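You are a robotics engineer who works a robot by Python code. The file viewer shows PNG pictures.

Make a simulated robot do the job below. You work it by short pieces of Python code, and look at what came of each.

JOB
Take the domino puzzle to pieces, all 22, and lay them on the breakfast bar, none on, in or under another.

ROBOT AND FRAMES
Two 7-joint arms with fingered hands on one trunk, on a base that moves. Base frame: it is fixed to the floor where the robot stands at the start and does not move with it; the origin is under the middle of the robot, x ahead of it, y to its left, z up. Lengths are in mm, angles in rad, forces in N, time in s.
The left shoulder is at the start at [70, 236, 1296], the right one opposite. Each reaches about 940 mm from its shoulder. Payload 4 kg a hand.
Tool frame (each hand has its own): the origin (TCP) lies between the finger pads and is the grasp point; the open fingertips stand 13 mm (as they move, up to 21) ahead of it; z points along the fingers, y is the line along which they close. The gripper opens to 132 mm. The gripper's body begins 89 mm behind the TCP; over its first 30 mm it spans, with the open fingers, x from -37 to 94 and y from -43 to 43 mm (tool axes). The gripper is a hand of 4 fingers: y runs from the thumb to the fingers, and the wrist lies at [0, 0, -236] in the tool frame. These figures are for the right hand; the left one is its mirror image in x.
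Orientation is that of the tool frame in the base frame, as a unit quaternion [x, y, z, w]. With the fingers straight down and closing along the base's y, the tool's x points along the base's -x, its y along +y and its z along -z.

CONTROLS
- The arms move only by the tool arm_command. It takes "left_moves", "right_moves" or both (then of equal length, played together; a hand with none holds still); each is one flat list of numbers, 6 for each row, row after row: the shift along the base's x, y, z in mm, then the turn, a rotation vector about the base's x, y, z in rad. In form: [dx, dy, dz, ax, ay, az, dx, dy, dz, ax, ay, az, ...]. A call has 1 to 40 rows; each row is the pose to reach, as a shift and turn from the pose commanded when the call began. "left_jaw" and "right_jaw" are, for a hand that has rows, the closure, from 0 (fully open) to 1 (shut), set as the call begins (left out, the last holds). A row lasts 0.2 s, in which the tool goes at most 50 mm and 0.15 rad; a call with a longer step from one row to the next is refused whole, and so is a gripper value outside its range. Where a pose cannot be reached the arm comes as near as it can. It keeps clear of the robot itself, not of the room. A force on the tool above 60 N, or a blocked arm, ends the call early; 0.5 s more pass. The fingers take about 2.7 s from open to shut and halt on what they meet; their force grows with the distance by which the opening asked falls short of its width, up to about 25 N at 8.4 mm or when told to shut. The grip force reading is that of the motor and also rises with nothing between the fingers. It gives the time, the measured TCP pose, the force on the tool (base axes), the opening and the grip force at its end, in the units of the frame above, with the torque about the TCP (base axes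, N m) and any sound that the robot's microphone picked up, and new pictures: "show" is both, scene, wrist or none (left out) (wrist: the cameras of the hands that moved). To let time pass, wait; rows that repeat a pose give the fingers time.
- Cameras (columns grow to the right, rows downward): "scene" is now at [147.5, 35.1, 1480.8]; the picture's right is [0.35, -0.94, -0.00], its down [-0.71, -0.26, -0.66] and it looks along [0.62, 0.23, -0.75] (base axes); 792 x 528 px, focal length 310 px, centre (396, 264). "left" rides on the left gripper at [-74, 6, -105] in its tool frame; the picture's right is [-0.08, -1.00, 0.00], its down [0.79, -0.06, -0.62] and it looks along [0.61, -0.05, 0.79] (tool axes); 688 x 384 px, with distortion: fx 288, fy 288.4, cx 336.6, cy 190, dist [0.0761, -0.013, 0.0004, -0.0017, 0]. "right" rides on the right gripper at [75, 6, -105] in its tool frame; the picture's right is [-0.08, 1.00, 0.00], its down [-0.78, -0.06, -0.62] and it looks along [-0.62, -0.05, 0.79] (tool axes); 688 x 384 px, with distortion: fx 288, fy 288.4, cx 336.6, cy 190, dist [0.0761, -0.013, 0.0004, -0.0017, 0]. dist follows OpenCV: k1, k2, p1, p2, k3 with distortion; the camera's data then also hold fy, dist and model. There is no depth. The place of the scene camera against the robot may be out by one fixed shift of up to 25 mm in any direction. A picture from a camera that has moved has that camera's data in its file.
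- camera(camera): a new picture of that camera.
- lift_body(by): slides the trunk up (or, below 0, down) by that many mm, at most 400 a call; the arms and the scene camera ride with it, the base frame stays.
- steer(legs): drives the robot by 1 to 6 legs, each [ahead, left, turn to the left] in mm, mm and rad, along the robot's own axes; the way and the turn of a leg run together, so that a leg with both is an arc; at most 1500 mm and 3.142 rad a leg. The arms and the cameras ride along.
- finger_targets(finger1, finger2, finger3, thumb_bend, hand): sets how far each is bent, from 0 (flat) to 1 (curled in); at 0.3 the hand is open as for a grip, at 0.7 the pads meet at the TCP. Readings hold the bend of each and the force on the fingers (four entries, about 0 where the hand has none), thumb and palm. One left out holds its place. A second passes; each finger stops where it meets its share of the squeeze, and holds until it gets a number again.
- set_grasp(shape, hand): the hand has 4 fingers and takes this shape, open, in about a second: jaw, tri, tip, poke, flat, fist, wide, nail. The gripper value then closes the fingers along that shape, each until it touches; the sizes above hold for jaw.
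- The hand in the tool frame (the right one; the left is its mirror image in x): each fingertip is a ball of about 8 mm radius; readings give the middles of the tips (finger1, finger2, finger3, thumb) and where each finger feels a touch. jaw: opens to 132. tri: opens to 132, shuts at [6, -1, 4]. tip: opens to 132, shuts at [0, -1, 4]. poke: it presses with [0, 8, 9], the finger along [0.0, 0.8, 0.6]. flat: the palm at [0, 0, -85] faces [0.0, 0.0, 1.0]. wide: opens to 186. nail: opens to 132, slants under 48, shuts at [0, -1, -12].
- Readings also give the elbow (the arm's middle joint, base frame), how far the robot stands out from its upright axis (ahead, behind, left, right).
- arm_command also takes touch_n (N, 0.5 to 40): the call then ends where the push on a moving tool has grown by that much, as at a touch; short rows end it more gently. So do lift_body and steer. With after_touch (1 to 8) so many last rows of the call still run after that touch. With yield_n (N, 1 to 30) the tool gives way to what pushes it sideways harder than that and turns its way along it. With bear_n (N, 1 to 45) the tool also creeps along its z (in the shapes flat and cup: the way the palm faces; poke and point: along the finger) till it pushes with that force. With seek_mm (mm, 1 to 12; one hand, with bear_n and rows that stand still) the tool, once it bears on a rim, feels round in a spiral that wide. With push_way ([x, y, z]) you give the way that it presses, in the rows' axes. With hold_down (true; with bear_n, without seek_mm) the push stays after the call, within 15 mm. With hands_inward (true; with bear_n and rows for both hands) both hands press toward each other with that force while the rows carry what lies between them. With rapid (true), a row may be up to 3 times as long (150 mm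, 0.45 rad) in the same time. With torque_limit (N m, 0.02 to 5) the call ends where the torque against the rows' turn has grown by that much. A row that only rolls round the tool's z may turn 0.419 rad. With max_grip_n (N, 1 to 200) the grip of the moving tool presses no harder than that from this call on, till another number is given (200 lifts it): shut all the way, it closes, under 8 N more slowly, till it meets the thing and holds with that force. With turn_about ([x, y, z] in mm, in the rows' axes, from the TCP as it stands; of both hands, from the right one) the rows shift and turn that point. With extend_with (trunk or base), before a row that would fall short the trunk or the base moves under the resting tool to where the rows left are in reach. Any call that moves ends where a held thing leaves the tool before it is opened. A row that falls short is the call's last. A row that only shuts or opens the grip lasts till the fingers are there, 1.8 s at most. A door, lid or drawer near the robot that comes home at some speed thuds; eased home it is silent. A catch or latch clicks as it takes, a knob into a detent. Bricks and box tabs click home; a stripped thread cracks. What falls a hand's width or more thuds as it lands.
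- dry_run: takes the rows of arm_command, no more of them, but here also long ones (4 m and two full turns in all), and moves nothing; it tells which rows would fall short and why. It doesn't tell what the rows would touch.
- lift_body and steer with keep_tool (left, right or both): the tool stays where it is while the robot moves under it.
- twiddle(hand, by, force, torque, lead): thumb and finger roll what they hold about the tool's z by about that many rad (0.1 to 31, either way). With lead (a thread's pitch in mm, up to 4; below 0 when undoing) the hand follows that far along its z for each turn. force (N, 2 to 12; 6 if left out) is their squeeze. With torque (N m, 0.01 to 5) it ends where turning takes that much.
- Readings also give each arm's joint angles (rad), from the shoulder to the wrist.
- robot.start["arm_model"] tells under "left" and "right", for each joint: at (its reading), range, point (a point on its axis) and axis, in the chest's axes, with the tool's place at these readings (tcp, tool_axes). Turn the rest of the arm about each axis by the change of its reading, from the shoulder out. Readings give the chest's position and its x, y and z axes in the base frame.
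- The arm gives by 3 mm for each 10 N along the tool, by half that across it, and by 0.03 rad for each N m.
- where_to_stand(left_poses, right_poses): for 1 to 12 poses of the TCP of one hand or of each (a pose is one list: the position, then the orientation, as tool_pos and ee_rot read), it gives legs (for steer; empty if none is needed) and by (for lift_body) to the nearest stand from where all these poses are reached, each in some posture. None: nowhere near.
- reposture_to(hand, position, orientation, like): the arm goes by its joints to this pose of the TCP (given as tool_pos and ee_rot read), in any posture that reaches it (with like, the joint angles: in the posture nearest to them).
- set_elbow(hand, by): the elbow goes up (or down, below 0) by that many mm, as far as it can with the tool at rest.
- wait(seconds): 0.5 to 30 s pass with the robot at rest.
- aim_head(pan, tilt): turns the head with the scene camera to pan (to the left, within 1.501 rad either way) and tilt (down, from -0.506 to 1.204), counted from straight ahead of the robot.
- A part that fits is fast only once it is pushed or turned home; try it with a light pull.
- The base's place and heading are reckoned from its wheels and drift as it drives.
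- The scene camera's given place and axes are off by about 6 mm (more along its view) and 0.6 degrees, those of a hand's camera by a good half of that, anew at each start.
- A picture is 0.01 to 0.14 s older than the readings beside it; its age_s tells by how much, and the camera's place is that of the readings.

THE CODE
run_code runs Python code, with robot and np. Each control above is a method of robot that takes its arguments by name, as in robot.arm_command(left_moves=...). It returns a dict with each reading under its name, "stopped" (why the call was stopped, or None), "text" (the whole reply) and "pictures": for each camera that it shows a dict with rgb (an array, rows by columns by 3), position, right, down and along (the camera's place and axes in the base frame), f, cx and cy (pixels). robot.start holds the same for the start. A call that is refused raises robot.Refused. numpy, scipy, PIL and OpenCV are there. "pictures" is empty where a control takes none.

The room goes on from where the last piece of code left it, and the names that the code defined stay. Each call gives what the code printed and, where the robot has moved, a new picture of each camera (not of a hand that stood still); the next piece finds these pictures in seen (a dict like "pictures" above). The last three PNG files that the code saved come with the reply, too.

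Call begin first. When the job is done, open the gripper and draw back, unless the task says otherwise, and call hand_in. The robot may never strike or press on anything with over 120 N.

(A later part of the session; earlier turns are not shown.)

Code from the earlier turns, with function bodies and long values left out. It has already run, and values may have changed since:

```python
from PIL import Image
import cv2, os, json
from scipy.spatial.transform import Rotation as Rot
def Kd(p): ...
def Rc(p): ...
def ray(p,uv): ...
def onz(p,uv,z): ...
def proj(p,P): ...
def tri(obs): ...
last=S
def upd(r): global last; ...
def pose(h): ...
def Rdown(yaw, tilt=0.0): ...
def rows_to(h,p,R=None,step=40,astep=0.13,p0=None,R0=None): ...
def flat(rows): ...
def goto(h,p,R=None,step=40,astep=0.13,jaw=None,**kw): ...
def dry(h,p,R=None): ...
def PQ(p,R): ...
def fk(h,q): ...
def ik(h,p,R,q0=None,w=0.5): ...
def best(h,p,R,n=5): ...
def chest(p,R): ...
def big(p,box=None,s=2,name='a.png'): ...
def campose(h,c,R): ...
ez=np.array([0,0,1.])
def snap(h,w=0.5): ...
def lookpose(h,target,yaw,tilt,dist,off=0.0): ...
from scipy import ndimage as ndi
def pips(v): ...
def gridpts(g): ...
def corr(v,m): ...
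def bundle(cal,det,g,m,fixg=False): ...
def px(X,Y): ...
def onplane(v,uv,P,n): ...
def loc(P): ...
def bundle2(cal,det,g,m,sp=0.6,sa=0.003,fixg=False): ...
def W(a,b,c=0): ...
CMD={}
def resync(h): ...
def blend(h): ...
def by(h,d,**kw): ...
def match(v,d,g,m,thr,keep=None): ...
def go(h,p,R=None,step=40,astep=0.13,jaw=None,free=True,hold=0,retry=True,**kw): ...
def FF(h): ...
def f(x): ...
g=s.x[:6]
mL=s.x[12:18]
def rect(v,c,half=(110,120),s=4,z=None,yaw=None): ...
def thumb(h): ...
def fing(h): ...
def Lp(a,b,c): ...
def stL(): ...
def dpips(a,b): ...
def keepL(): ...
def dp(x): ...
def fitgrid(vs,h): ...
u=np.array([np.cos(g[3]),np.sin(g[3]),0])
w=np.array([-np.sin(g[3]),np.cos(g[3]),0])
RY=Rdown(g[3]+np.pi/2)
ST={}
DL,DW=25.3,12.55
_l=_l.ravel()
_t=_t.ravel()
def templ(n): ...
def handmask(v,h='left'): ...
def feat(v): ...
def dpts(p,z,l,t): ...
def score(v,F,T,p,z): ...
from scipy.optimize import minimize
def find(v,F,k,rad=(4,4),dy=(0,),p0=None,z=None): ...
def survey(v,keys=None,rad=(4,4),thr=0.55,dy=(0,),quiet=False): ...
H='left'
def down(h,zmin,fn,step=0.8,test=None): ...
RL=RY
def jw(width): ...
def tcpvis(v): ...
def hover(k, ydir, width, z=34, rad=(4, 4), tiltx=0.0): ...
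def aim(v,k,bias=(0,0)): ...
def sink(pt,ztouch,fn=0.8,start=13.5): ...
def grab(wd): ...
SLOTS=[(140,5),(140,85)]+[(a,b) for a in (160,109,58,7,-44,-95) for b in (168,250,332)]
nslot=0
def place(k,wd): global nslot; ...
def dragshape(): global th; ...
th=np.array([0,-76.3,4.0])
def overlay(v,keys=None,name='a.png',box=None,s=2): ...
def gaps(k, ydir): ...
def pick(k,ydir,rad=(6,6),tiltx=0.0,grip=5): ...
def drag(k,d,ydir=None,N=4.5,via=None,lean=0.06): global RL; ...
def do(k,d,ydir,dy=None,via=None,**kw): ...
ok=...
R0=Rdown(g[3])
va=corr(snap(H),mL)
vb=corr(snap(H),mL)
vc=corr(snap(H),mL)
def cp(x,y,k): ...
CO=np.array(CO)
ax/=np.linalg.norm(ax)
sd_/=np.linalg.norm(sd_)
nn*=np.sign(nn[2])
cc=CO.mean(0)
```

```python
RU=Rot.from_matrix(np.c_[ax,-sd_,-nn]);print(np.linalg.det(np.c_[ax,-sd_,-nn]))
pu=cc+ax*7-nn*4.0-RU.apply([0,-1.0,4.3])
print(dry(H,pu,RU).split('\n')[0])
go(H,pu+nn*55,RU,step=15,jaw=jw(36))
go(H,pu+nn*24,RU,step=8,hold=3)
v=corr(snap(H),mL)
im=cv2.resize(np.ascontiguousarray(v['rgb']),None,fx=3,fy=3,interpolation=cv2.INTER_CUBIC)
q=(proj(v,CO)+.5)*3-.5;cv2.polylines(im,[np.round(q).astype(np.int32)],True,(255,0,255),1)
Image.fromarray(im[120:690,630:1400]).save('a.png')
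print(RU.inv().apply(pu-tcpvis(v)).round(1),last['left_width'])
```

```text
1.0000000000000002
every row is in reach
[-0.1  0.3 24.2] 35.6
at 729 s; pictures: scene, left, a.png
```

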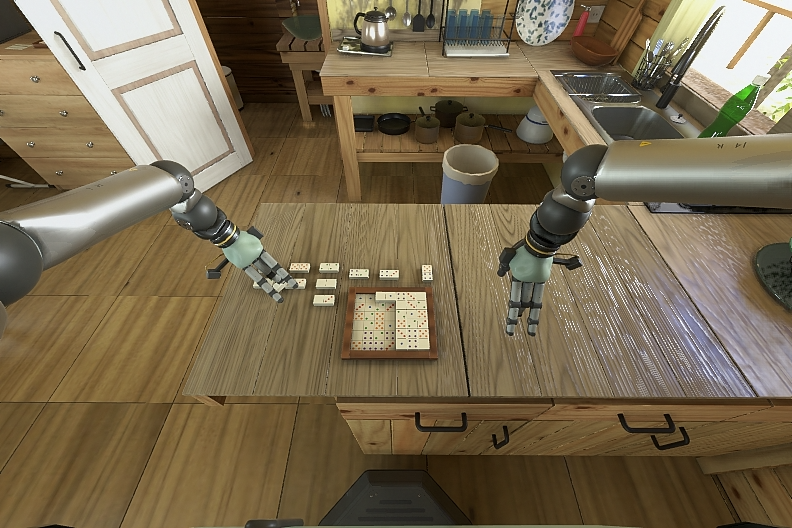

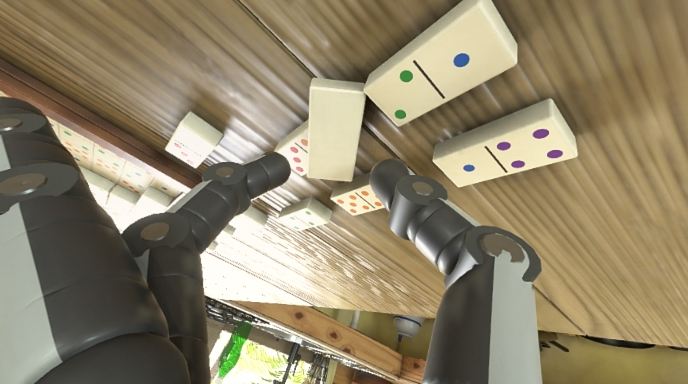

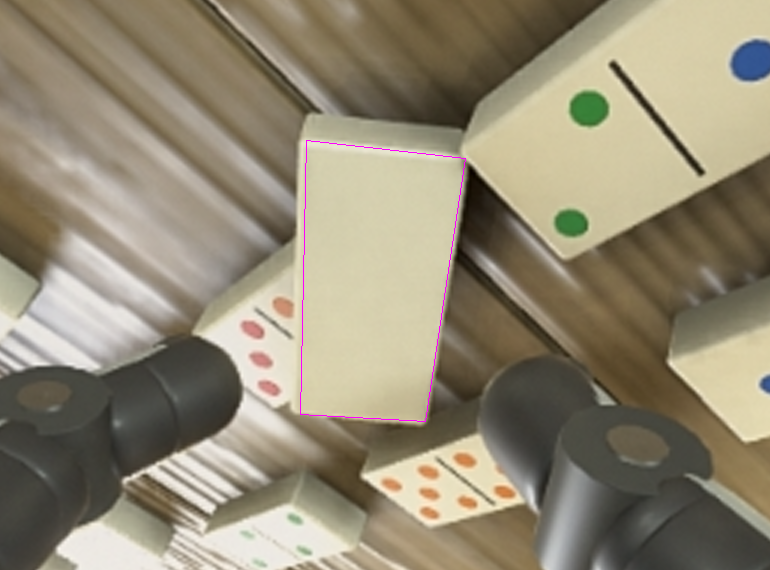

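```python
go(H,pu+nn*14,step=4,free=False)
for t in (11,8,6,4,3,2,1,0,-1):
    go(H,pu+nn*t,step=2,free=False)
    if max(FF(H))>0.7:break
print(t,FF(H),last.get('left_touch'))
if t<3:
    r=by(H,[0,0,0],jaw=jw(14),max_grip_n=6,hold=6,free=False);print(r['left_width'],FF(H),r.get('left_touch'))
    r=by(H,nn*10,step=2.5,free=False);print(r['left_width'],FF(H),r.get('left_touch'))
    r=by(H,ez*15,step=5,free=False);print(r['left_width'],FF(H),r.get('left_touch'))
```

```text
0 [0.0, 0.0, 0.1, 0.0, 1.3, 0.1] [None, None, None, [-6.2, -32.0, 14.2]]
21.0 [0.0, 5.6, 0.0, 0.0, 5.5, 0.1] [None, [0.1, 12.4, 5.1], None, [-0.1, -12.4, 4.0]]
20.7 [0.1, 5.6, 0.1, 0.1, 5.7, 0.0] [None, [-0.2, 12.5, 4.8], None, [0.2, -13.7, 4.5]]
20.7 [0.1, 5.6, 0.0, 0.0, 5.6, 0.0] [None, [-0.7, 12.7, 5.0], None, [-0.2, -13.1, 4.5]]
at 739 s; pictures: scene, left
```

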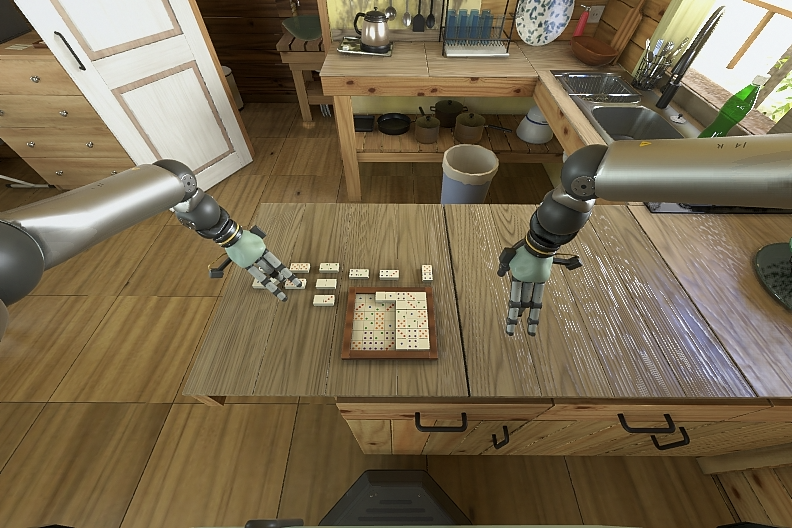

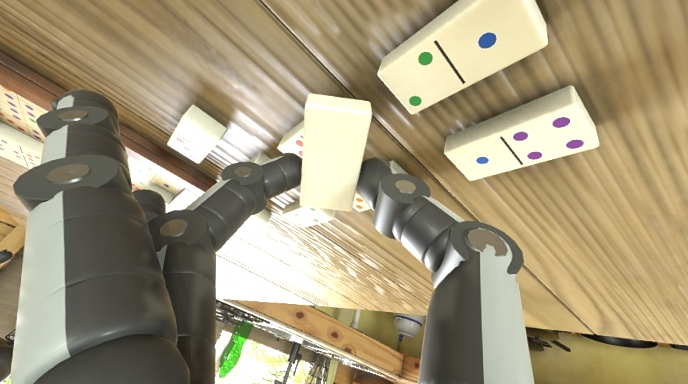

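```python
print(SLOTS[nslot]);a,b=54,244
by(H,ez*10,step=5)
go(H,W(a,b,30),RY,step=12,astep=0.08)
go(H,W(a,b,6),RY,step=8);print(FF(H))
go(H,W(a,b,-1),RY,step=3,free=False)
for i in range(9):
    if last[H+'_wrist_force'][2]>1.6:break
    by(H,[0,0,-1.0],free=False)
print('set at',loc(pose(H)[0]).round(1),last[H+'_wrist_force'],FF(H))
by(H,[0,0,0.4],jaw=jw(33),hold=4,free=False)
by(H,ez*8,step=4,free=False);by(H,ez*36,step=12)
ST['U'].update(p=np.array([55,250,np.pi/2]),z=-7.4,tray=False);nslot+=1
```

```text
(58, 250)
[0.0, 5.7, 0.0, 0.0, 5.6, 0.0]
set at [ 55.3 244.2  -4.8] [0.5, -0.1, 2.3] [0.1, 5.8, 0.0, 0.0, 8.0, 0.1]
at 752 s; pictures: scene, left
```

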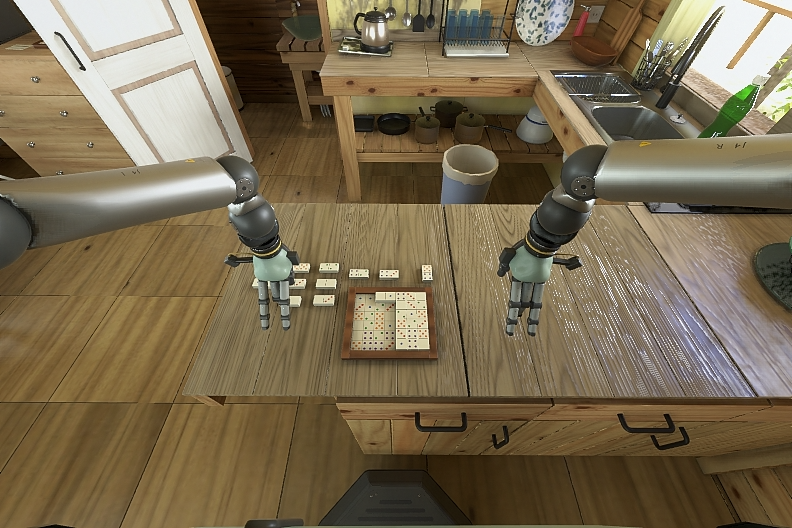

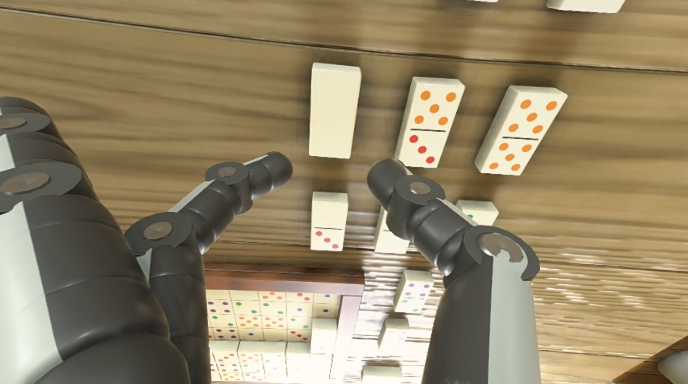

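```python
def inhand(k):
    v=corr(snap(H,0),mL);F=feat(v);T=templ(ST[k]['n']);tR=v['tR'];tp=tcpvis(v)
    ang=ST[k]['p'][2]+g[3];R0=tR.inv()*Rot.from_rotvec([0,0,ang])
    L=np.c_[_l,_t,0*_l]
    def sc(x):
        P=tp+tR.apply(x[:3]+(Rot.from_rotvec(x[3:]*0.04)*R0).apply(L))
        f=ndi.map_coordinates(F,proj(v,P)[:,::-1].T,order=1,cval=np.nan);ok=~np.isnan(f)
        f=f[ok]-f[ok].mean();t=T[ok]-T[ok].mean();return -f@t/np.linalg.norm(f)/np.linalg.norm(t)
    c=[np.array([a,b,2.5,0,0,0.]) for a in (-4,-2,0,2,4) for b in (-2,0,2)];x0=min(c,key=sc)
    r=minimize(sc,x0,method='Nelder-Mead',options=dict(initial_simplex=np.vstack([x0,x0+np.eye(6)*0.8]),xatol=0.05,fatol=3e-4,maxfev=500))
    return np.r_[r.x[:3],r.x[3:]*0.04*57.3],-r.fun,v
def shift(v1,v2):
    a,b=[x_['rgb'][150:192,292:378].min(2).astype(np.float32) for x_ in (v1,v2)]
    M=np.eye(2,3,dtype=np.float32)
    try:cv2.findTransformECC(a,b,M,cv2.MOTION_TRANSLATION)
    except Exception:return np.array([9,9.])
    return M[:,2]
def pick(k,ydir,rad=(6,6),tiltx=0.0,grip=5):
    p=ST[k]['p'];ydir=ydir+((p[2]-ydir+np.pi/4)%(np.pi/2)-np.pi/4)
    gp,wd=gaps(k,ydir)
    v,sc=hover(k,ydir,wd+7.5,rad=rad,tiltx=tiltx)
    if sc<0.6:print('poor fit');return None
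    p=ST[k]['p'];y2=ydir+((p[2]-ydir+np.pi/4)%(np.pi/2)-np.pi/4)
    gp,wd=gaps(k,y2);print('gaps finger/thumb',gp)
    if min(gp[0][0]+3*(gp[0][1]=='rim'),gp[1][0]+2*(gp[1][1]=='rim'))<22:print('too tight');return None
    pt,dz=aim(v,k)
    R=Rdown(g[3]+y2-np.pi/2)*Rot.from_rotvec([tiltx,0,0])
    go(H,np.r_[pt[:2],g[2]+24],R,step=4,free=False)
    v=corr(snap(H,0),mL);q,sc=find(v,feat(v),k,(2,2))
    if sc>0.6:
        ST[k]['p']=q;pt2,dz=aim(v,k);pt=pt+0.7*(pt2-pt)
    z=sink(pt,2.5)
    if z>5:print('too high');by(H,ez*25,step=6);return None
    for i in range(4):
        if FF(H)[1]+FF(H)[4]>4 and min(FF(H)[1],FF(H)[4])>0.5 or FF(H)[1]+FF(H)[4]>7:break
        by(H,[0,0,-0.6],free=False)
    f0=FF(H)
    r=by(H,[0,0,0],jaw=jw(wd-11),max_grip_n=grip,hold=6,free=False)
    r=by(H,ez*8,step=2.5,free=False)
    if r['stopped'] or min(FF(H)[1],FF(H)[4])<1:print('LOST?',FF(H),r[H+'_width']);return None
    x1,s1,v1=inhand(k);upd(robot.wait(seconds=2));v2=snap(H,0);sh=shift(v1,v2)
    print('pressed',f0[1],f0[4],'in hand',x1.round(1),round(s1,2),'creep px',sh.round(2),last[H+'_width'],FF(H)[1],FF(H)[4])
    if np.abs(sh).max()>1.0 or min(FF(H)[1],FF(H)[4])<1:print('CREEP');return None
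    r=by(H,ez*21,step=7)
    ok=min(FF(H)[1],FF(H)[4])>1 and r[H+'_width']>wd-7
    return wd if ok else None
def place(k,wd):
    global nslot
    a,b=SLOTS[nslot]
    ydir=np.pi/2 if (wd>40 or nslot<2) else np.pi
    R=Rdown(g[3]+ydir-np.pi/2);off=R.apply([0,1.3,0])
    r=go(H,W(a,b,29)+off,R,step=25,astep=0.11)
    if r['stopped']:return False
    go(H,W(a,b,8)+off,R,step=10)
    if np.linalg.norm(loc(pose(H)[0])-[a,b,8])>8 or min(FF(H)[1],FF(H)[4])<0.8:
        print('PLACE PROBLEM',loc(pose(H)[0]),FF(H));return False
    go(H,W(a,b,-1)+off,R,step=3,free=False)
    for i in range(9):
        if last[H+'_wrist_force'][2]>1.6:break
        by(H,[0,0,-1.0],free=False)
    by(H,[0,0,0.4],jaw=jw(wd+9),hold=4,free=False)
    by(H,ez*8,step=4,free=False);by(H,ez*36,step=12)
    ST[k].update(p=np.array([a,b,np.pi/2 if (wd>40)==(ydir<2) else 0.]),z=-7.4,tray=False);nslot+=1
    v=corr(snap(H,0),mL);F=feat(v)
    p,sc=find(v,F,k,(4,4),(0,np.pi));ST[k]['p']=p;print('placed',k,p.round(2),round(sc,2));return v
v,m=drag('T',(-36,26))
wd=pick('T',np.pi/2);print(wd)
```

```text
drag T None moved [-36.8  26.9  -1.5] [0.6, -0.1, 5.3] 5.1
  domino moved [-35.5  28.3   1.5] 0.52
hover T ([-0.6, -0.1, -0.3], 0.89) w 58.4 tcp [32.6 37.7 33.5] [30.6 38.7 32.6] cmd [30.3 39.1 33.6]
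gaps finger/thumb [(24.5, 'rim'), (29.0, 'R')]
sank to 2.0 [26.8 40.9  3.1] [0.0, 1.2, 0.1, 0.0, 0.0, 0.1] [None, [2.0, 36.5, 14.0], None, None]
pressed 4.0 1.2 in hand [ 0.   1.4  2.7  1.8  1.8 -0.5] 0.78 creep px [-0.01 -0.01] 45.8 4.3 4.3
50.6
at 784 s; pictures: scene, left
```

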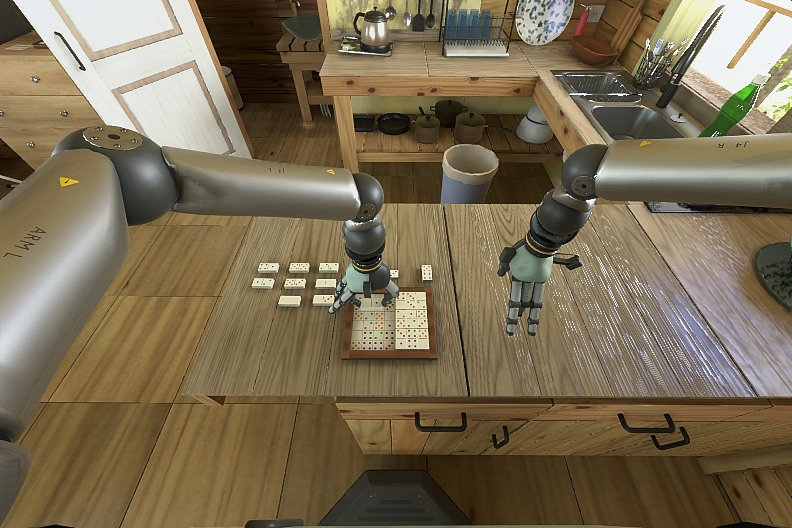

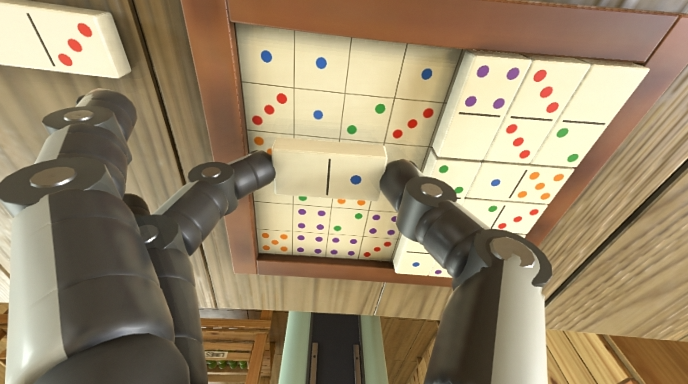

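```python
ok=place('T',wd) is not False
if ok: ok=do('J',(0,34),np.pi);print(ok)
```

```text
STOP stopped in row 5 (left hand): the held thing left the tool; the commanded pose is now the measured one
at 785 s; pictures: scene, left
```

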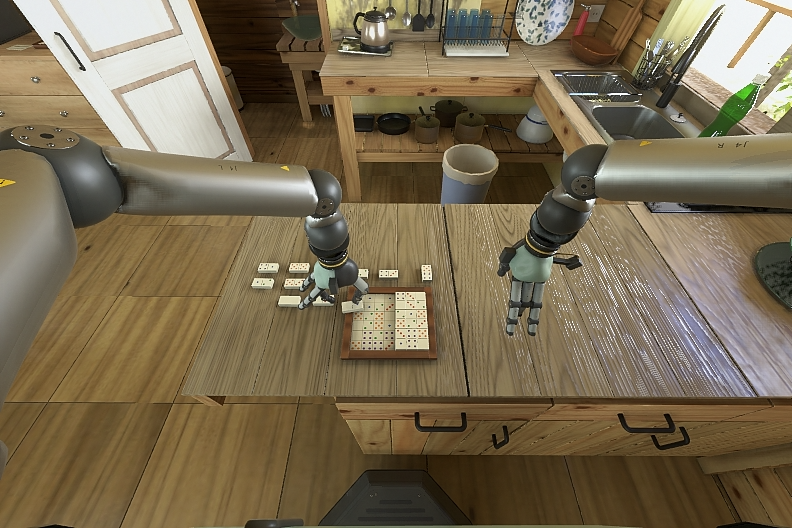

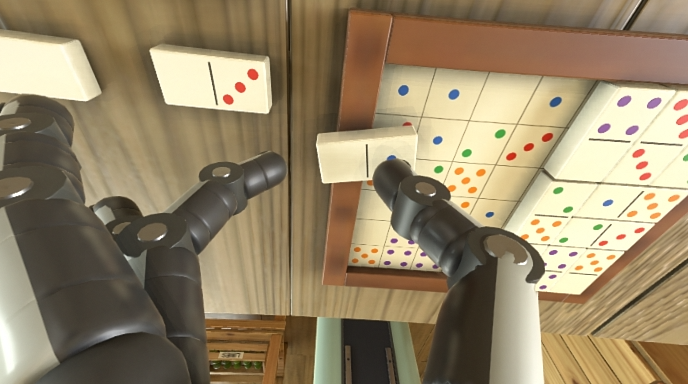

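```python
print(last['left_joint angles'],last['left_fingertips'],last['chest position'],last['left_elbow'],loc(pose(H)[0]))
by(H,ez*15,step=8,jaw=jw(58))
def fit6(vs,k,p,z):
    T=templ(ST[k]['n']);Fs=[feat(v) for v in vs];L=np.c_[_l,_t,0*_l]
    def PR(x):return W(p[0]+x[0],p[1]+x[1],z+x[2]),Rot.from_rotvec([0,0,g[3]+p[2]+x[5]*0.04])*Rot.from_rotvec([x[3]*0.06,x[4]*0.04,0])
    def sc(x):
        c,R=PR(x);P=c+R.apply(L);s=0
        for v,F in zip(vs,Fs):
            f=ndi.map_coordinates(F,proj(v,P)[:,::-1].T,order=1,cval=np.nan);ok=~np.isnan(f)
            if ok.mean()<0.5:continue
            f=f[ok]-f[ok].mean();t=T[ok]-T[ok].mean();s+=f@t/np.linalg.norm(f)/np.linalg.norm(t)
        return -s/len(vs)
    c=sorted([np.array([a,b,zz,0,t_,y]) for a in np.arange(-8,9,2) for b in np.arange(-8,9,2) for y in (-4,0,4) for zz,t_ in((0,0),(0,5),(0,-5))],key=sc)[:3]
    r=min([minimize(sc,x0,method='Nelder-Mead',options=dict(initial_simplex=np.vstack([x0,x0+np.eye(6)*1.5]),xatol=0.05,fatol=3e-4,maxfev=700)) for x0 in c],key=lambda r:r.fun)
    return *PR(r.x),-r.fun
def draw(v,c,R,box,s=3,name='a.png'):
    im=cv2.resize(np.ascontiguousarray(v['rgb']),None,fx=s,fy=s,interpolation=cv2.INTER_CUBIC)
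    q=(proj(v,c+R.apply([[-DL,-DW,0],[DL,-DW,0],[DL,DW,0],[-DL,DW,0]]))+.5)*s-.5
    cv2.polylines(im,[np.round(q).astype(np.int32)],True,(255,0,255),1)
    Image.fromarray(im[box[1]*s:box[3]*s,box[0]*s:box[2]*s]).save(name)
go(H,W(20,98,45),RY,step=15);vb=corr(snap(H),mL)
go(H,W(20,98,45),Rdown(g[3]),step=15);va=corr(snap(H),mL)
print(loc(tri([(va,(333,150))]*1+[(vb,(333,150))])[0]))
Image.fromarray(cv2.resize(np.hstack([x_['rgb'][40:260,200:480] for x_ in (va,vb)]),None,fx=2,fy=2,interpolation=cv2.INTER_CUBIC)).save('a.png')
```

```text
[1.559, 0.386, -2.023, 1.525, -1.112, 0.002, -1.993] [[-22.5, 99.1, -9.8], [-0.6, 26.9, 5.6], [23.2, 94.3, -4.1], [0.3, -29.3, 4.7]] [229.4, -30.7, 1403.5] [538.3, 394.7, 1385.7] [ 34.73227655 108.47573249  29.7       ]
[19.73886411 97.31291234 15.92821558]
at 792 s; pictures: scene, left, a.png
```

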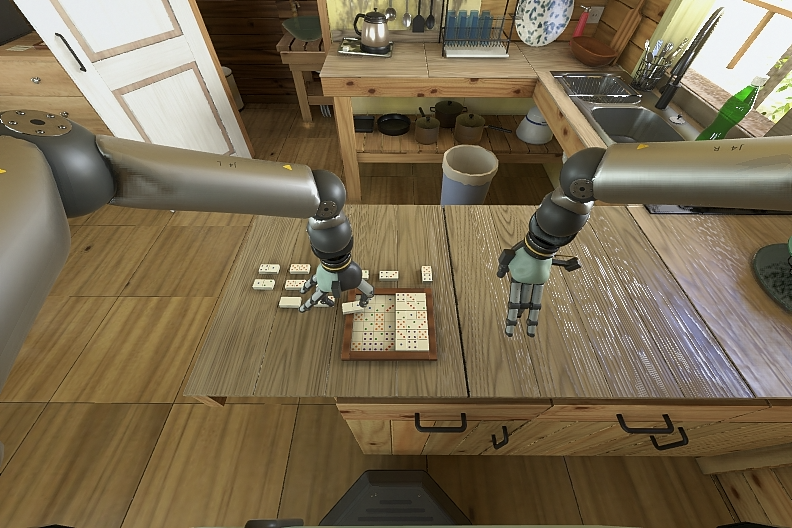

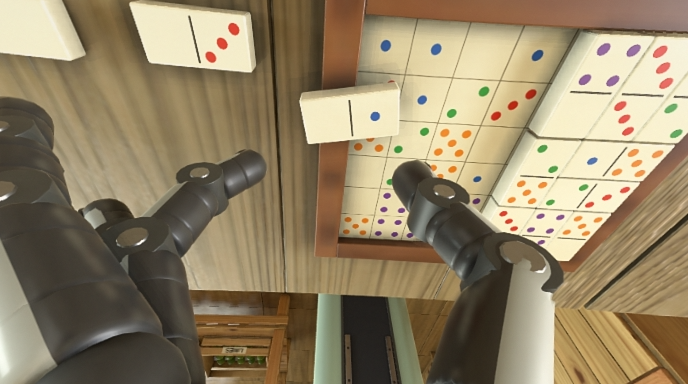

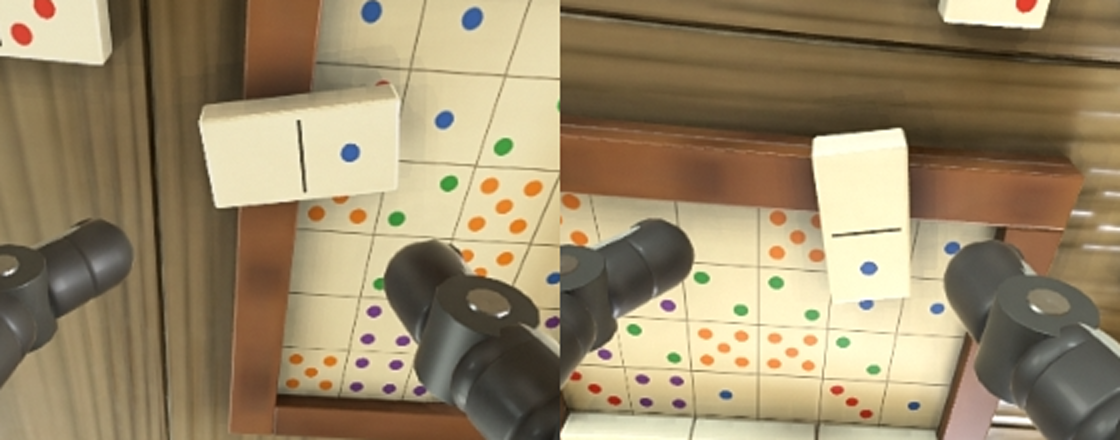

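```python
c0=loc(tri([(va,(200+302/2,40+156/2)),(vb,(200+(866-560)/2,40+232/2))])[0]);print(c0,loc(tri([(va,(200+350/2,40+153/2)),(vb,(200+(869-560)/2,40+268/2))])[0]))
cT,RT,s=fit6([va,vb],'T',np.array([c0[0],c0[1],np.pi/2+0.2]),c0[2]);print(loc(cT),(Rot.from_rotvec([0,0,-g[3]])*RT).as_matrix().round(2),s)
draw(va,cT,RT,(260,60,440,170))
```

```text
[32.49387495 88.2637456   4.47391681] [34.68075519 75.99081568  5.23476038]
[32.24258197 88.40174785  4.44576723] [[-0.19 -0.98  0.  ]
 [ 0.98 -0.19  0.02]
 [-0.02  0.    1.  ]] 0.841084729205552
at 792 s; pictures: a.png
```

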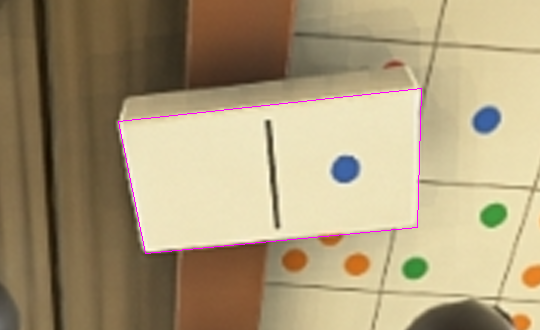

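```python
ZP=-8.7
for k_ in ST:
    if not ST[k_]['tray']:ST[k_]['z']=ZP
def carry(p,R,speed=12):
    p0,R0=CMD[H];d=np.array(p)-p0;rv=(R*R0.inv()).as_rotvec()
    n=int(np.clip(np.ceil(max(np.linalg.norm(d)/speed,np.linalg.norm(rv)/0.06))+4,3,40))
    vel=np.minimum(1,np.minimum(np.arange(1,n+1),np.arange(n,0,-1))/5);s=np.cumsum(vel)/vel.sum()
    r=upd(robot.arm_command(left_moves=flat([np.r_[d*t,rv*t] for t in s])))
    if r['stopped']:print('STOP',r['stopped']);resync(H);return False
    CMD[H]=[np.array(p),R];blend(H);return True
def place(k,wd,zc=15,zt=-1):
    global nslot
    a,b=SLOTS[nslot]
    ydir=np.pi/2 if (wd>40 or nslot<2) else np.pi
    R=Rdown(g[3]+ydir-np.pi/2);off=R.apply([0,1.3,0])
    if not carry(W(a,b,zc)+off,R):return False
    if np.linalg.norm(loc(pose(H)[0])-[a,b,zc])>8 or min(FF(H)[1],FF(H)[4])<0.8:
        print('PLACE PROBLEM',loc(pose(H)[0]),FF(H));return False
    go(H,W(a,b,zt)+off,R,step=3.5,free=False)
    for i in range(9):
        if last[H+'_wrist_force'][2]>1.6:break
        by(H,[0,0,-1.0],free=False)
    by(H,[0,0,0.4],jaw=jw(wd+9),hold=4,free=False)
    by(H,ez*8,step=4,free=False);by(H,ez*36,step=12)
    ST[k].update(p=np.array([a,b,np.pi/2 if (wd>40)==(ydir<2) else 0.]),z=ZP,tray=False);nslot+=1
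    v=corr(snap(H,0),mL);F=feat(v)
    p,sc=find(v,F,k,(4,4),(0,np.pi));ST[k]['p']=p;print('placed',k,p.round(2),round(sc,2));return v
ST['T'].update(p=np.array([32.2,88.4,np.pi/2+0.19]),z=4.5)
v,sc=hover('T',np.pi/2+0.19,59,z=36)
pt,dz=aim(v,'T')
for z in (24,16,11,8,6,5):
    go(H,np.r_[pt[:2],g[2]+z],step=3,free=False)
    if max(FF(H))>0.7:print('touch',z,FF(H),last.get('left_touch'));break
r=by(H,[0,0,0],jaw=jw(39.6),max_grip_n=5,hold=6,free=False);print(r['left_width'],FF(H))
by(H,ez*11,step=2.5,free=False);x1,s1,v1=inhand('T');print(x1.round(1),s1,FF(H))
```

```text
hover T ([-0.1, 0.0, -0.8], 0.85) w 58.3 tcp [33.7 88.8 35.2] [32.9 90.5 34.9] cmd [32.3 88.7 35.9]
45.9 [0.1, 4.3, 0.1, 0.1, 4.2, 0.0]
[-0.2 -0.   1.6 -3.6  4.5  1.9] 0.6557436075642559 [0.1, 4.3, 0.0, 0.0, 4.2, 0.0]
at 803 s; pictures: scene, left
```

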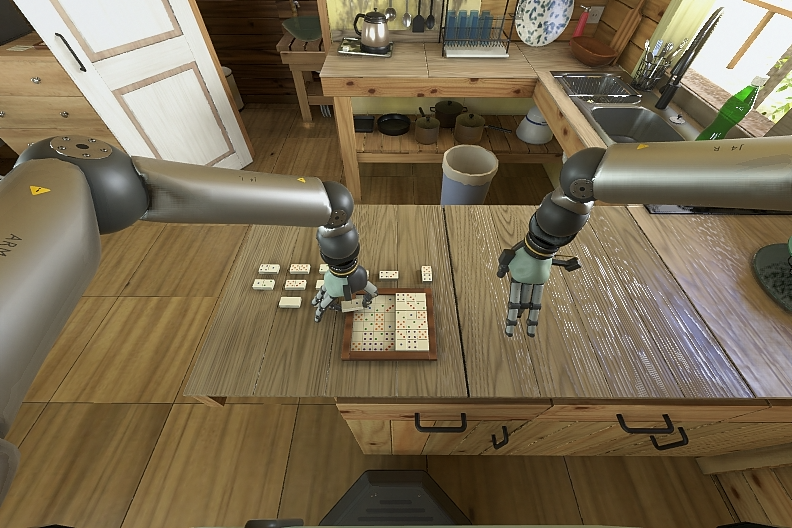

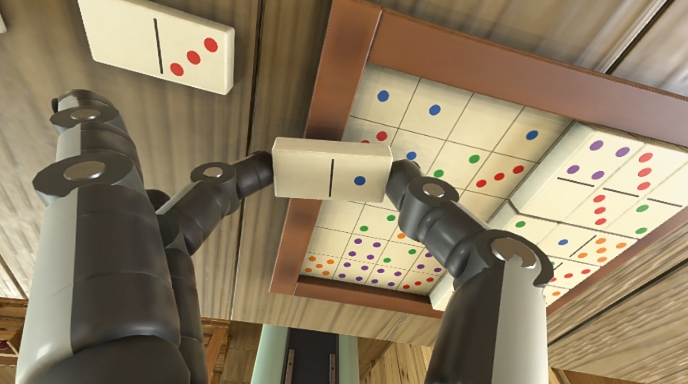

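```python
print(loc(pose(H)[0]));r=place('T',50.6);print(r is not False)
```

```text
[29.91258487 91.00602808 15.6       ]
placed T [ 59.68 332.6    1.56] 0.92
True
at 817 s; pictures: scene, left
```

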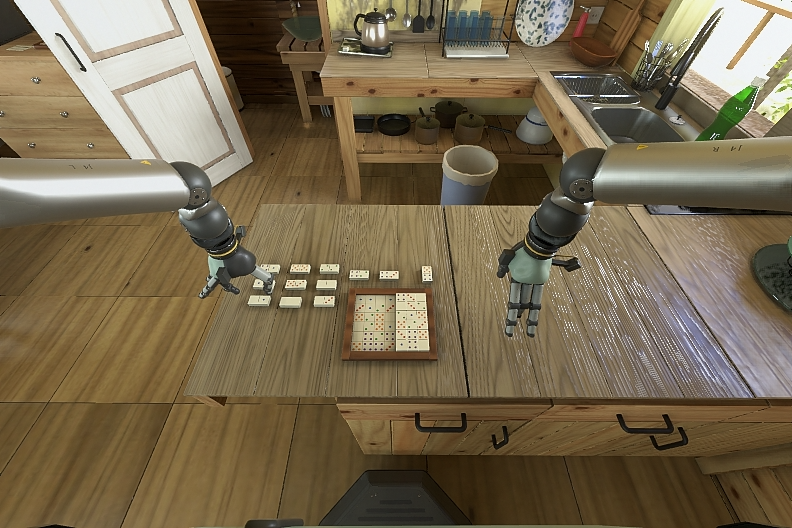

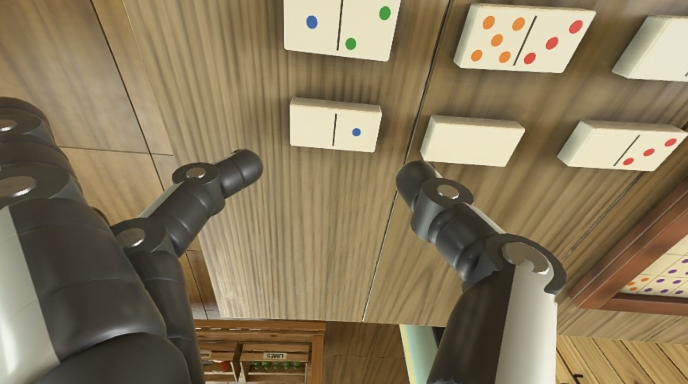

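```python
def pick(k,ydir,rad=(6,6),tiltx=0.0,grip=5):
    p=ST[k]['p'];ydir=ydir+((p[2]-ydir+np.pi/4)%(np.pi/2)-np.pi/4)
    gp,wd=gaps(k,ydir)
    v,sc=hover(k,ydir,wd+7.5,rad=rad,tiltx=tiltx)
    if sc<0.6:print('poor fit');return None
    p=ST[k]['p'];y2=ydir+((p[2]-ydir+np.pi/4)%(np.pi/2)-np.pi/4)
    gp,wd=gaps(k,y2);print('gaps finger/thumb',gp)
    if min(gp[0][0]+3*(gp[0][1]=='rim'),gp[1][0]+2*(gp[1][1]=='rim'))<22:print('too tight');return None
    pt,dz=aim(v,k)
    R=Rdown(g[3]+y2-np.pi/2)*Rot.from_rotvec([tiltx,0,0])
    go(H,np.r_[pt[:2],g[2]+24],R,step=4,free=False)
    v=corr(snap(H,0),mL);q,sc=find(v,feat(v),k,(2,2))
    if sc>0.6:
        ST[k]['p']=q;pt2,dz=aim(v,k);pt=pt+0.7*(pt2-pt)
    z=sink(pt,2.5)
    if z>5:print('too high');by(H,ez*25,step=6);return None
    for i in range(4):
        if FF(H)[1]+FF(H)[4]>3 and min(FF(H)[1],FF(H)[4])>0.5 or FF(H)[1]+FF(H)[4]>6:break
        by(H,[0,0,-0.6],free=False)
    f0=FF(H)
    r=by(H,[0,0,0],jaw=jw(wd-11),max_grip_n=grip,hold=6,free=False)
    r=by(H,ez*8,step=2.5,free=False)
    if r['stopped'] or min(FF(H)[1],FF(H)[4])<1:print('LOST?',FF(H),r[H+'_width']);return None
    x1,s1,v1=inhand(k)
    by(H,ez*(19-loc(CMD[H][0])[2]),step=3,free=False);v2=snap(H,0);sh=shift(v1,v2)
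    print('pressed',f0[1],f0[4],'in hand',x1.round(1),round(s1,2),'creep px',sh.round(2),last[H+'_width'],FF(H)[1],FF(H)[4],last[H+'_fingertips'][1::2])
    if np.abs(sh).max()>1.5 or min(FF(H)[1],FF(H)[4])<1:print('CREEP');return None
    global vheld;vheld=v2
    return wd
_place=place
def place(k,wd):return _place(k,wd,zc=17)
ok=do('J',(0,36),np.pi,tiltx=0.008);print(ok)
```

```text
drag J None moved [ 0.4 34.4 -1.8] [0.2, -1.4, 3.5] 3.7
  domino moved [-1.7 36.7  0.1] 0.8
hover J ([-1.2, 1.4, -0.4], 0.86) w 58.2 tcp [-1.5  8.  32.4] [-2.8  8.  34.5] cmd [-1.7  7.6 34.1]
gaps finger/thumb [(49.0, 'rim'), (56.0, 'rim')]
sank to 3.0 [-3.8  8.5  3.4] [0.0, 4.3, 0.0, 0.0, 0.0, 0.0] [None, [1.2, 36.8, 13.7], None, None]
pressed 5.4 0.6 in hand [-0.5  3.7  2.3 -0.1 -1.3  0.9] 0.83 creep px [0.01 0.  ] 46.3 4.5 4.4 [[0.5, 34.1, 5.6], [0.6, -30.0, 2.5]]
placed J [ 10.17 167.17   4.71] 0.9
True
at 859 s; pictures: scene, left
```

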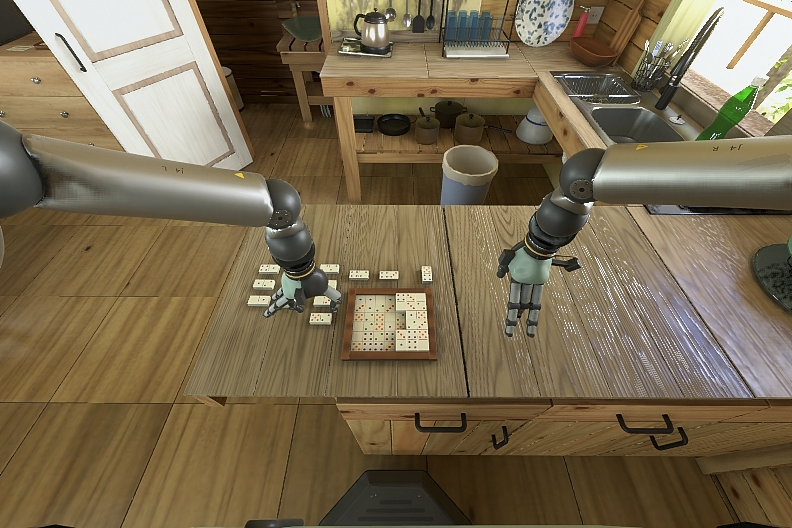

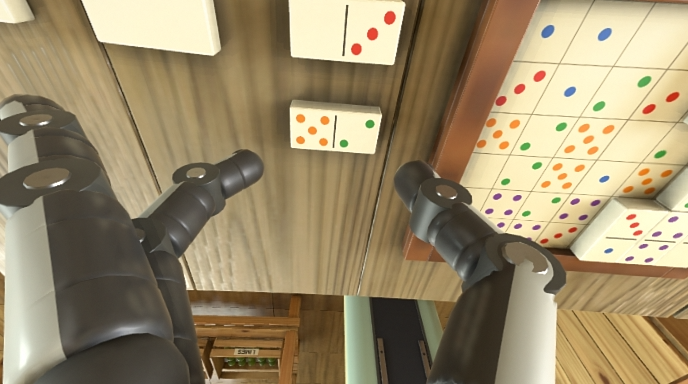

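```python
ok=do('C',(30,34),np.pi,tiltx=-0.014);print(ok)
if ok: ok=do('R',(-48,34),np.pi,dy=np.pi,tiltx=-0.014);print(ok)
```

```text
drag C None moved [30.1 34.6 -1.4] [1.1, -1.0, 4.3] 4.2
  domino moved [28.1 33.1  1.9] 0.79
hover C ([-0.9, 1.3, 0.1], 0.87) w 58.3 tcp [-20.8   3.9  33.4] [-20.5   3.4  33.2] cmd [-22.3   4.2  33.8]
gaps finger/thumb [(27.0, 'rim'), (60.0, None)]
sank to 3.0 [-26.1   4.7   3.7] [0.0, 0.0, 0.1, 0.0, 1.2, 0.0] [None, None, None, [-1.2, -43.5, 14.2]]
pressed 1.9 5.0 in hand [ 0.9 -1.9  3.8 -0.  -3.5 -1. ] 0.8 creep px [0.01 0.1 ] 46.7 4.4 4.4 [[-0.1, 28.4, 5.2], [0.5, -34.9, 3.2]]
placed C [  7.67 247.49   4.71] 0.91
True
drag R None moved [-46.2  33.1  -0.6] [1.2, -0.5, 2.7] 3.4
  domino moved [-51.3  33.5  -1.2] 0.77
hover R ([0.6, 1.7, -0.2], 0.86) w 58.1 tcp [ 2.1  6.2 32.9] [-0.3  5.5 34.7] cmd [ 0.4  5.1 34.2]
gaps finger/thumb [(52.0, 'rim'), (52.0, 'rim')]
sank to 4.0 [-2.9  4.7  3.1] [0.0, 0.0, 0.0, 0.0, 1.4, 0.1] [None, None, None, [-1.4, -44.2, 13.2]]
pressed 0.3 3.5 in hand [ 0.1 -1.5  2.4 -0.1 -1.9 -0.2] 0.78 creep px [0.02 0.01] 46.6 4.1 4.1 [[0.2, 28.6, 5.1], [0.2, -35.6, 2.7]]
placed R [  7.21 329.04   4.72] 0.9
True
at 950 s; pictures: scene, left
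```

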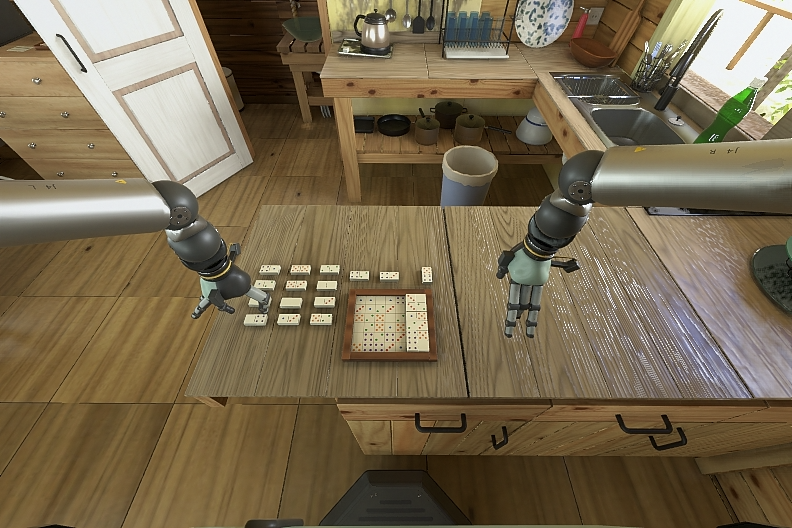

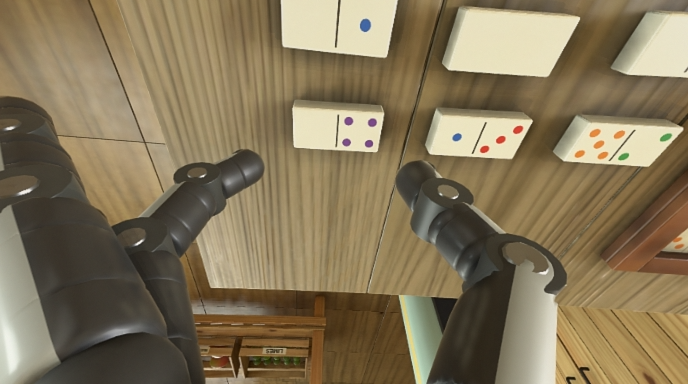

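```python
ok=do('I',(0,48),np.pi/2,tiltx=-0.006);print(ok)
if ok: ok=do('M',(-8,46),np.pi/2,tiltx=-0.006);print(ok)
```

```text
drag I None moved [ 0.4 46.7 -2.2] [0.2, -0.4, 4.3] 4.7
  domino moved [-0.8 48.8 -0.5] 0.81
hover I ([0.6, -1.6, -0.0], 0.92) w 58.2 tcp [-11.1 -20.   32.7] [-12.9 -18.9  32.6] cmd [-13.4 -17.6  33.6]
gaps finger/thumb [(60.0, None), (48.5, 'rim')]
sank to 2.0 [-14.2 -17.1   2.3] [0.0, 3.4, 0.0, 0.0, 0.6, 0.1] [None, [-0.9, 38.0, 14.3], None, [-2.2, -44.3, 15.0]]
pressed 3.4 0.6 in hand [-0.  -0.2  2.6  0.3 -0.7 -0.3] 0.8 creep px [ 0.01 -0.17] 46.5 4.4 4.3 [[-0.7, 30.1, 4.8], [0.5, -32.8, 2.8]]
placed I [-43.71 167.57   1.57] 0.9
True
drag M None moved [-9.1 45.3 -0.6] [1.0, -0.5, 5.1] 4.3
  domino moved [-9.9 43.6 -0.2] 0.78
hover M ([1.4, 1.8, -0.6], 0.94) w 58.2 tcp [  5.7 -22.3  33.5] [  3.4 -22.6  34.8] cmd [  3.7 -21.9  34.2]
gaps finger/thumb [(60.0, None), (47.0, 'rim')]
sank to 2.0 [  2.6 -19.    2.2] [0.1, 0.1, 0.0, 0.0, 2.1, 0.0] [None, None, None, [0.8, -44.1, 13.2]]
pressed 1.4 3.6 in hand [-2.3 -1.1  1.  -1.6  5.3  0.3] 0.8 creep px [-0.01 -0.02] 46.0 4.6 4.5 [[-0.3, 28.6, 5.2], [-0.5, -34.0, 3.8]]
placed M [-41.06 249.92   1.57] 0.9
True
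at 1038 s; pictures: scene, left
```

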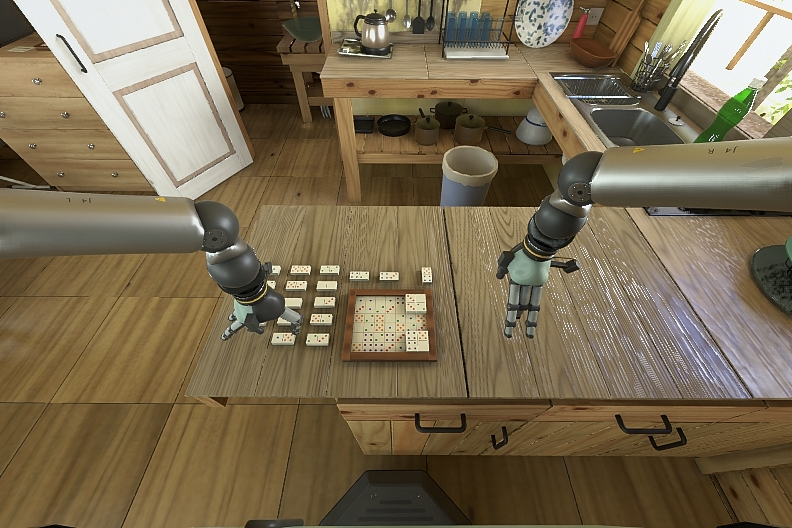

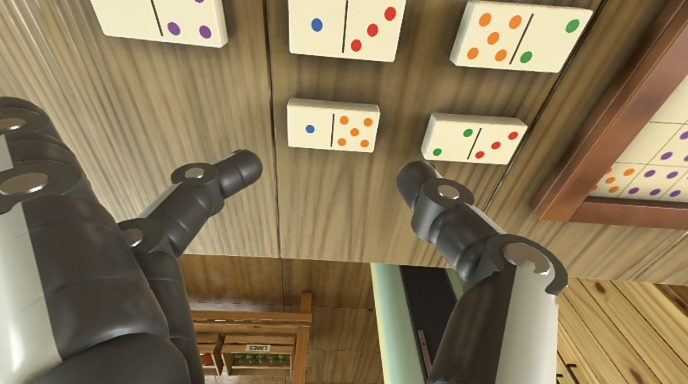

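```python
ok=do('B',(31,44),np.pi,tiltx=-0.006);print(ok)
if ok: ok=do('A',(31,55),np.pi,tiltx=-0.006);print(ok)
```

```text
drag B None moved [29.2 41.8  0.6] [-0.2, -1.3, 5.0] 4.8
  domino moved [28.8 42.9  2.2] 0.85
hover B ([-1.6, 0.1, -0.4], 0.91) w 58.5 tcp [-22.1 -10.4  34.5] [-24.  -10.2  33.8] cmd [-22.3 -10.5  34. ]
gaps finger/thumb [(27.5, 'rim'), (60.0, None)]
sank to 1.0 [-24.8  -9.8   1.5] [0.0, 3.5, 0.0, 0.0, 2.0, 0.0] [None, [-1.8, 37.4, 13.8], None, [-3.0, -42.6, 14.1]]
pressed 3.5 2.0 in hand [-0.2  0.4  2.5  1.2 -0.2 -0.1] 0.84 creep px [-0.    0.06] 45.6 4.4 4.4 [[-0.4, 31.0, 5.5], [0.2, -32.1, 3.0]]
placed B [-42.59 333.34   4.71] 0.91
True
drag A None moved [32.3 54.8 -1.3] [0.3, -0.7, 4.7] 5.2
  domino moved [30.8 52.6  2.2] 0.8
hover A ([-1.1, 0.7, -0.0], 0.87) w 59.6 tcp [-17.3 -23.9  32.6] [-18.2 -23.8  34.3] cmd [-19.  -24.6  34. ]
gaps finger/thumb [(31.0, 'rim'), (60.0, None)]
sank to 3.0 [-20.7 -24.7   3.3] [0.1, 0.3, 0.0, 0.0, 1.4, 0.1] [None, None, None, [1.1, -43.7, 14.5]]
pressed 2.1 3.1 in hand [-0.2 -1.3  2.5  0.5  1.  -0.9] 0.8 creep px [-0.01  0.03] 46.7 4.4 4.3 [[-0.4, 28.5, 5.2], [-0.1, -33.7, 3.7]]
placed A [-96.3  167.44   4.72] 0.91
True
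at 1129 s; pictures: scene, left
```

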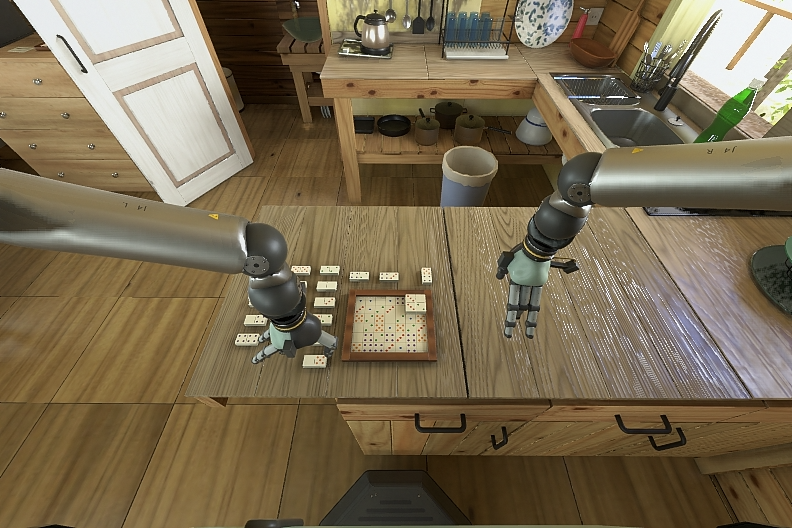

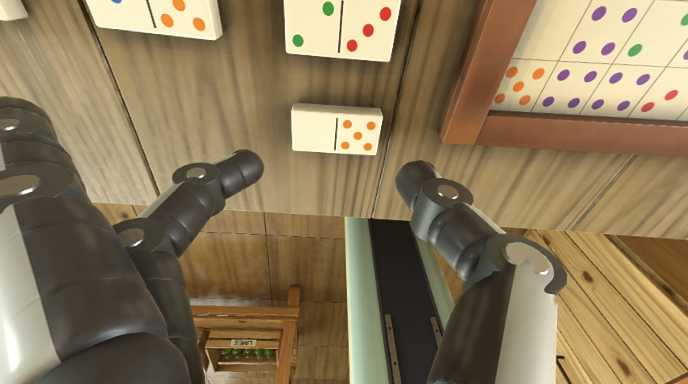

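```python
ok=do('Q',(-68,42),np.pi,dy=np.pi,tiltx=-0.006);print(ok)
if ok: ok=do('P',(-68,52),np.pi,dy=np.pi,tiltx=-0.006);print(ok)
```

```text
drag Q None moved [-67.5  41.3  -1.5] [1.5, -1.0, 4.0] 4.2
  domino moved [-69.9  39.   -1.1] 0.77
hover Q ([-0.6, 2.0, -0.2], 0.86) w 58.9 tcp [-18.6 -12.8  32.6] [-18.2 -12.9  33.5] cmd [-17.5 -13.7  33.8]
gaps finger/thumb [(33.0, 'rim'), (60.0, None)]
sank to 2.0 [-17.8 -13.5   2.4] [0.0, 0.1, 0.0, 0.0, 1.5, 0.0] [None, None, None, [0.3, -43.2, 14.7]]
pressed 1.7 2.8 in hand [-0.1 -0.7  2.9 -1.6  1.8  1. ] 0.83 creep px [-0.01  0.01] 46.0 4.8 4.7 [[0.5, 30.0, 4.4], [0.4, -34.0, 3.7]]
placed Q [-93.73 250.53   1.57] 0.91
True
drag P None moved [-66.1  51.3  -0.8] [0.2, -1.2, 5.1] 4.2
  domino moved [-71.   52.6  -1.2] 0.71
hover P ([-1.0, 0.8, -1.9], 0.82) w 58.4 tcp [-18.  -27.7  35. ] [-18.2 -26.8  36.5] cmd [-17.8 -26.8  34.6]
gaps finger/thumb [(32.5, 'rim'), (60.0, None)]
sank to 2.0 [-21.2 -24.7   2.1] [0.0, 1.9, 0.1, 0.1, 1.6, 0.0] [None, [-0.2, 38.5, 14.5], None, [0.4, -42.6, 14.5]]
pressed 1.9 1.6 in hand [0.4 0.4 2.1 0.  0.9 0.2] 0.7 creep px [-0.01  0.09] 46.2 4.9 4.9 [[-0.6, 30.8, 4.7], [-0.8, -33.2, 3.9]]
placed P [-92.98 331.67   4.71] 0.91
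True
at 1221 s; pictures: scene, left
```

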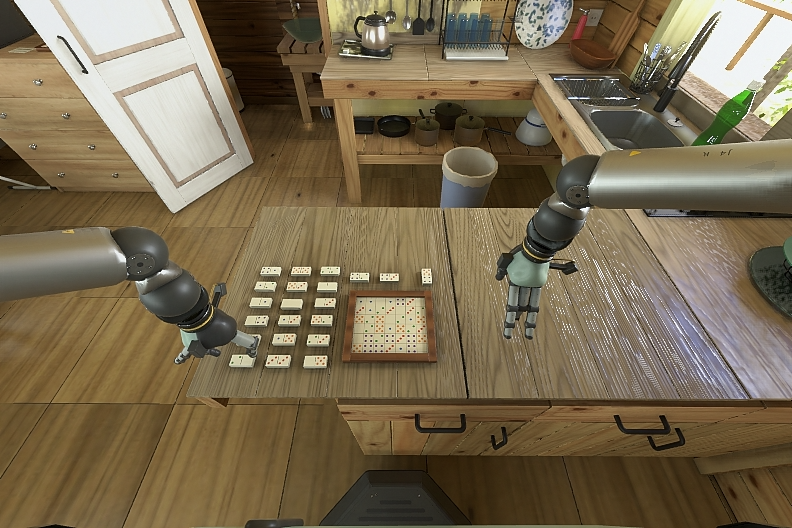

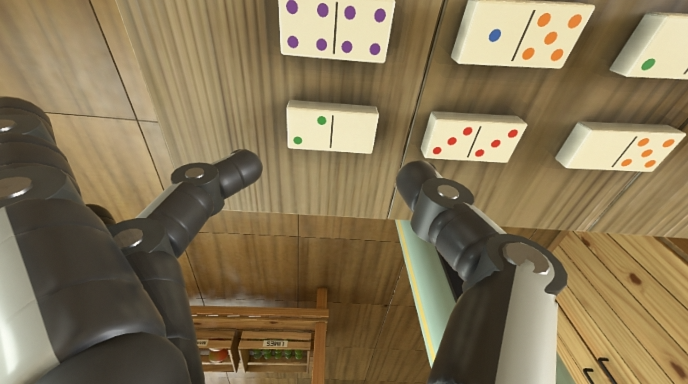

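```python
by(H,ez*20,step=12)
go(H,W(0,45,75),RY,step=30,jaw=0)
vT=corr(snap(H),mL)
go(H,W(35,-45,22),Rdown(g[3]+np.pi/2+0.6,-0.25),step=15)
vT2=corr(snap(H),mL)
Image.fromarray(rect(vT,g[:2],(105,118),3.5,z=g[2]-10.9)).save('a.png')
big(vT2,(190,40,500,260),3,'b.png')
```

```text
at 1229 s; pictures: scene, left, a.png, b.png
```

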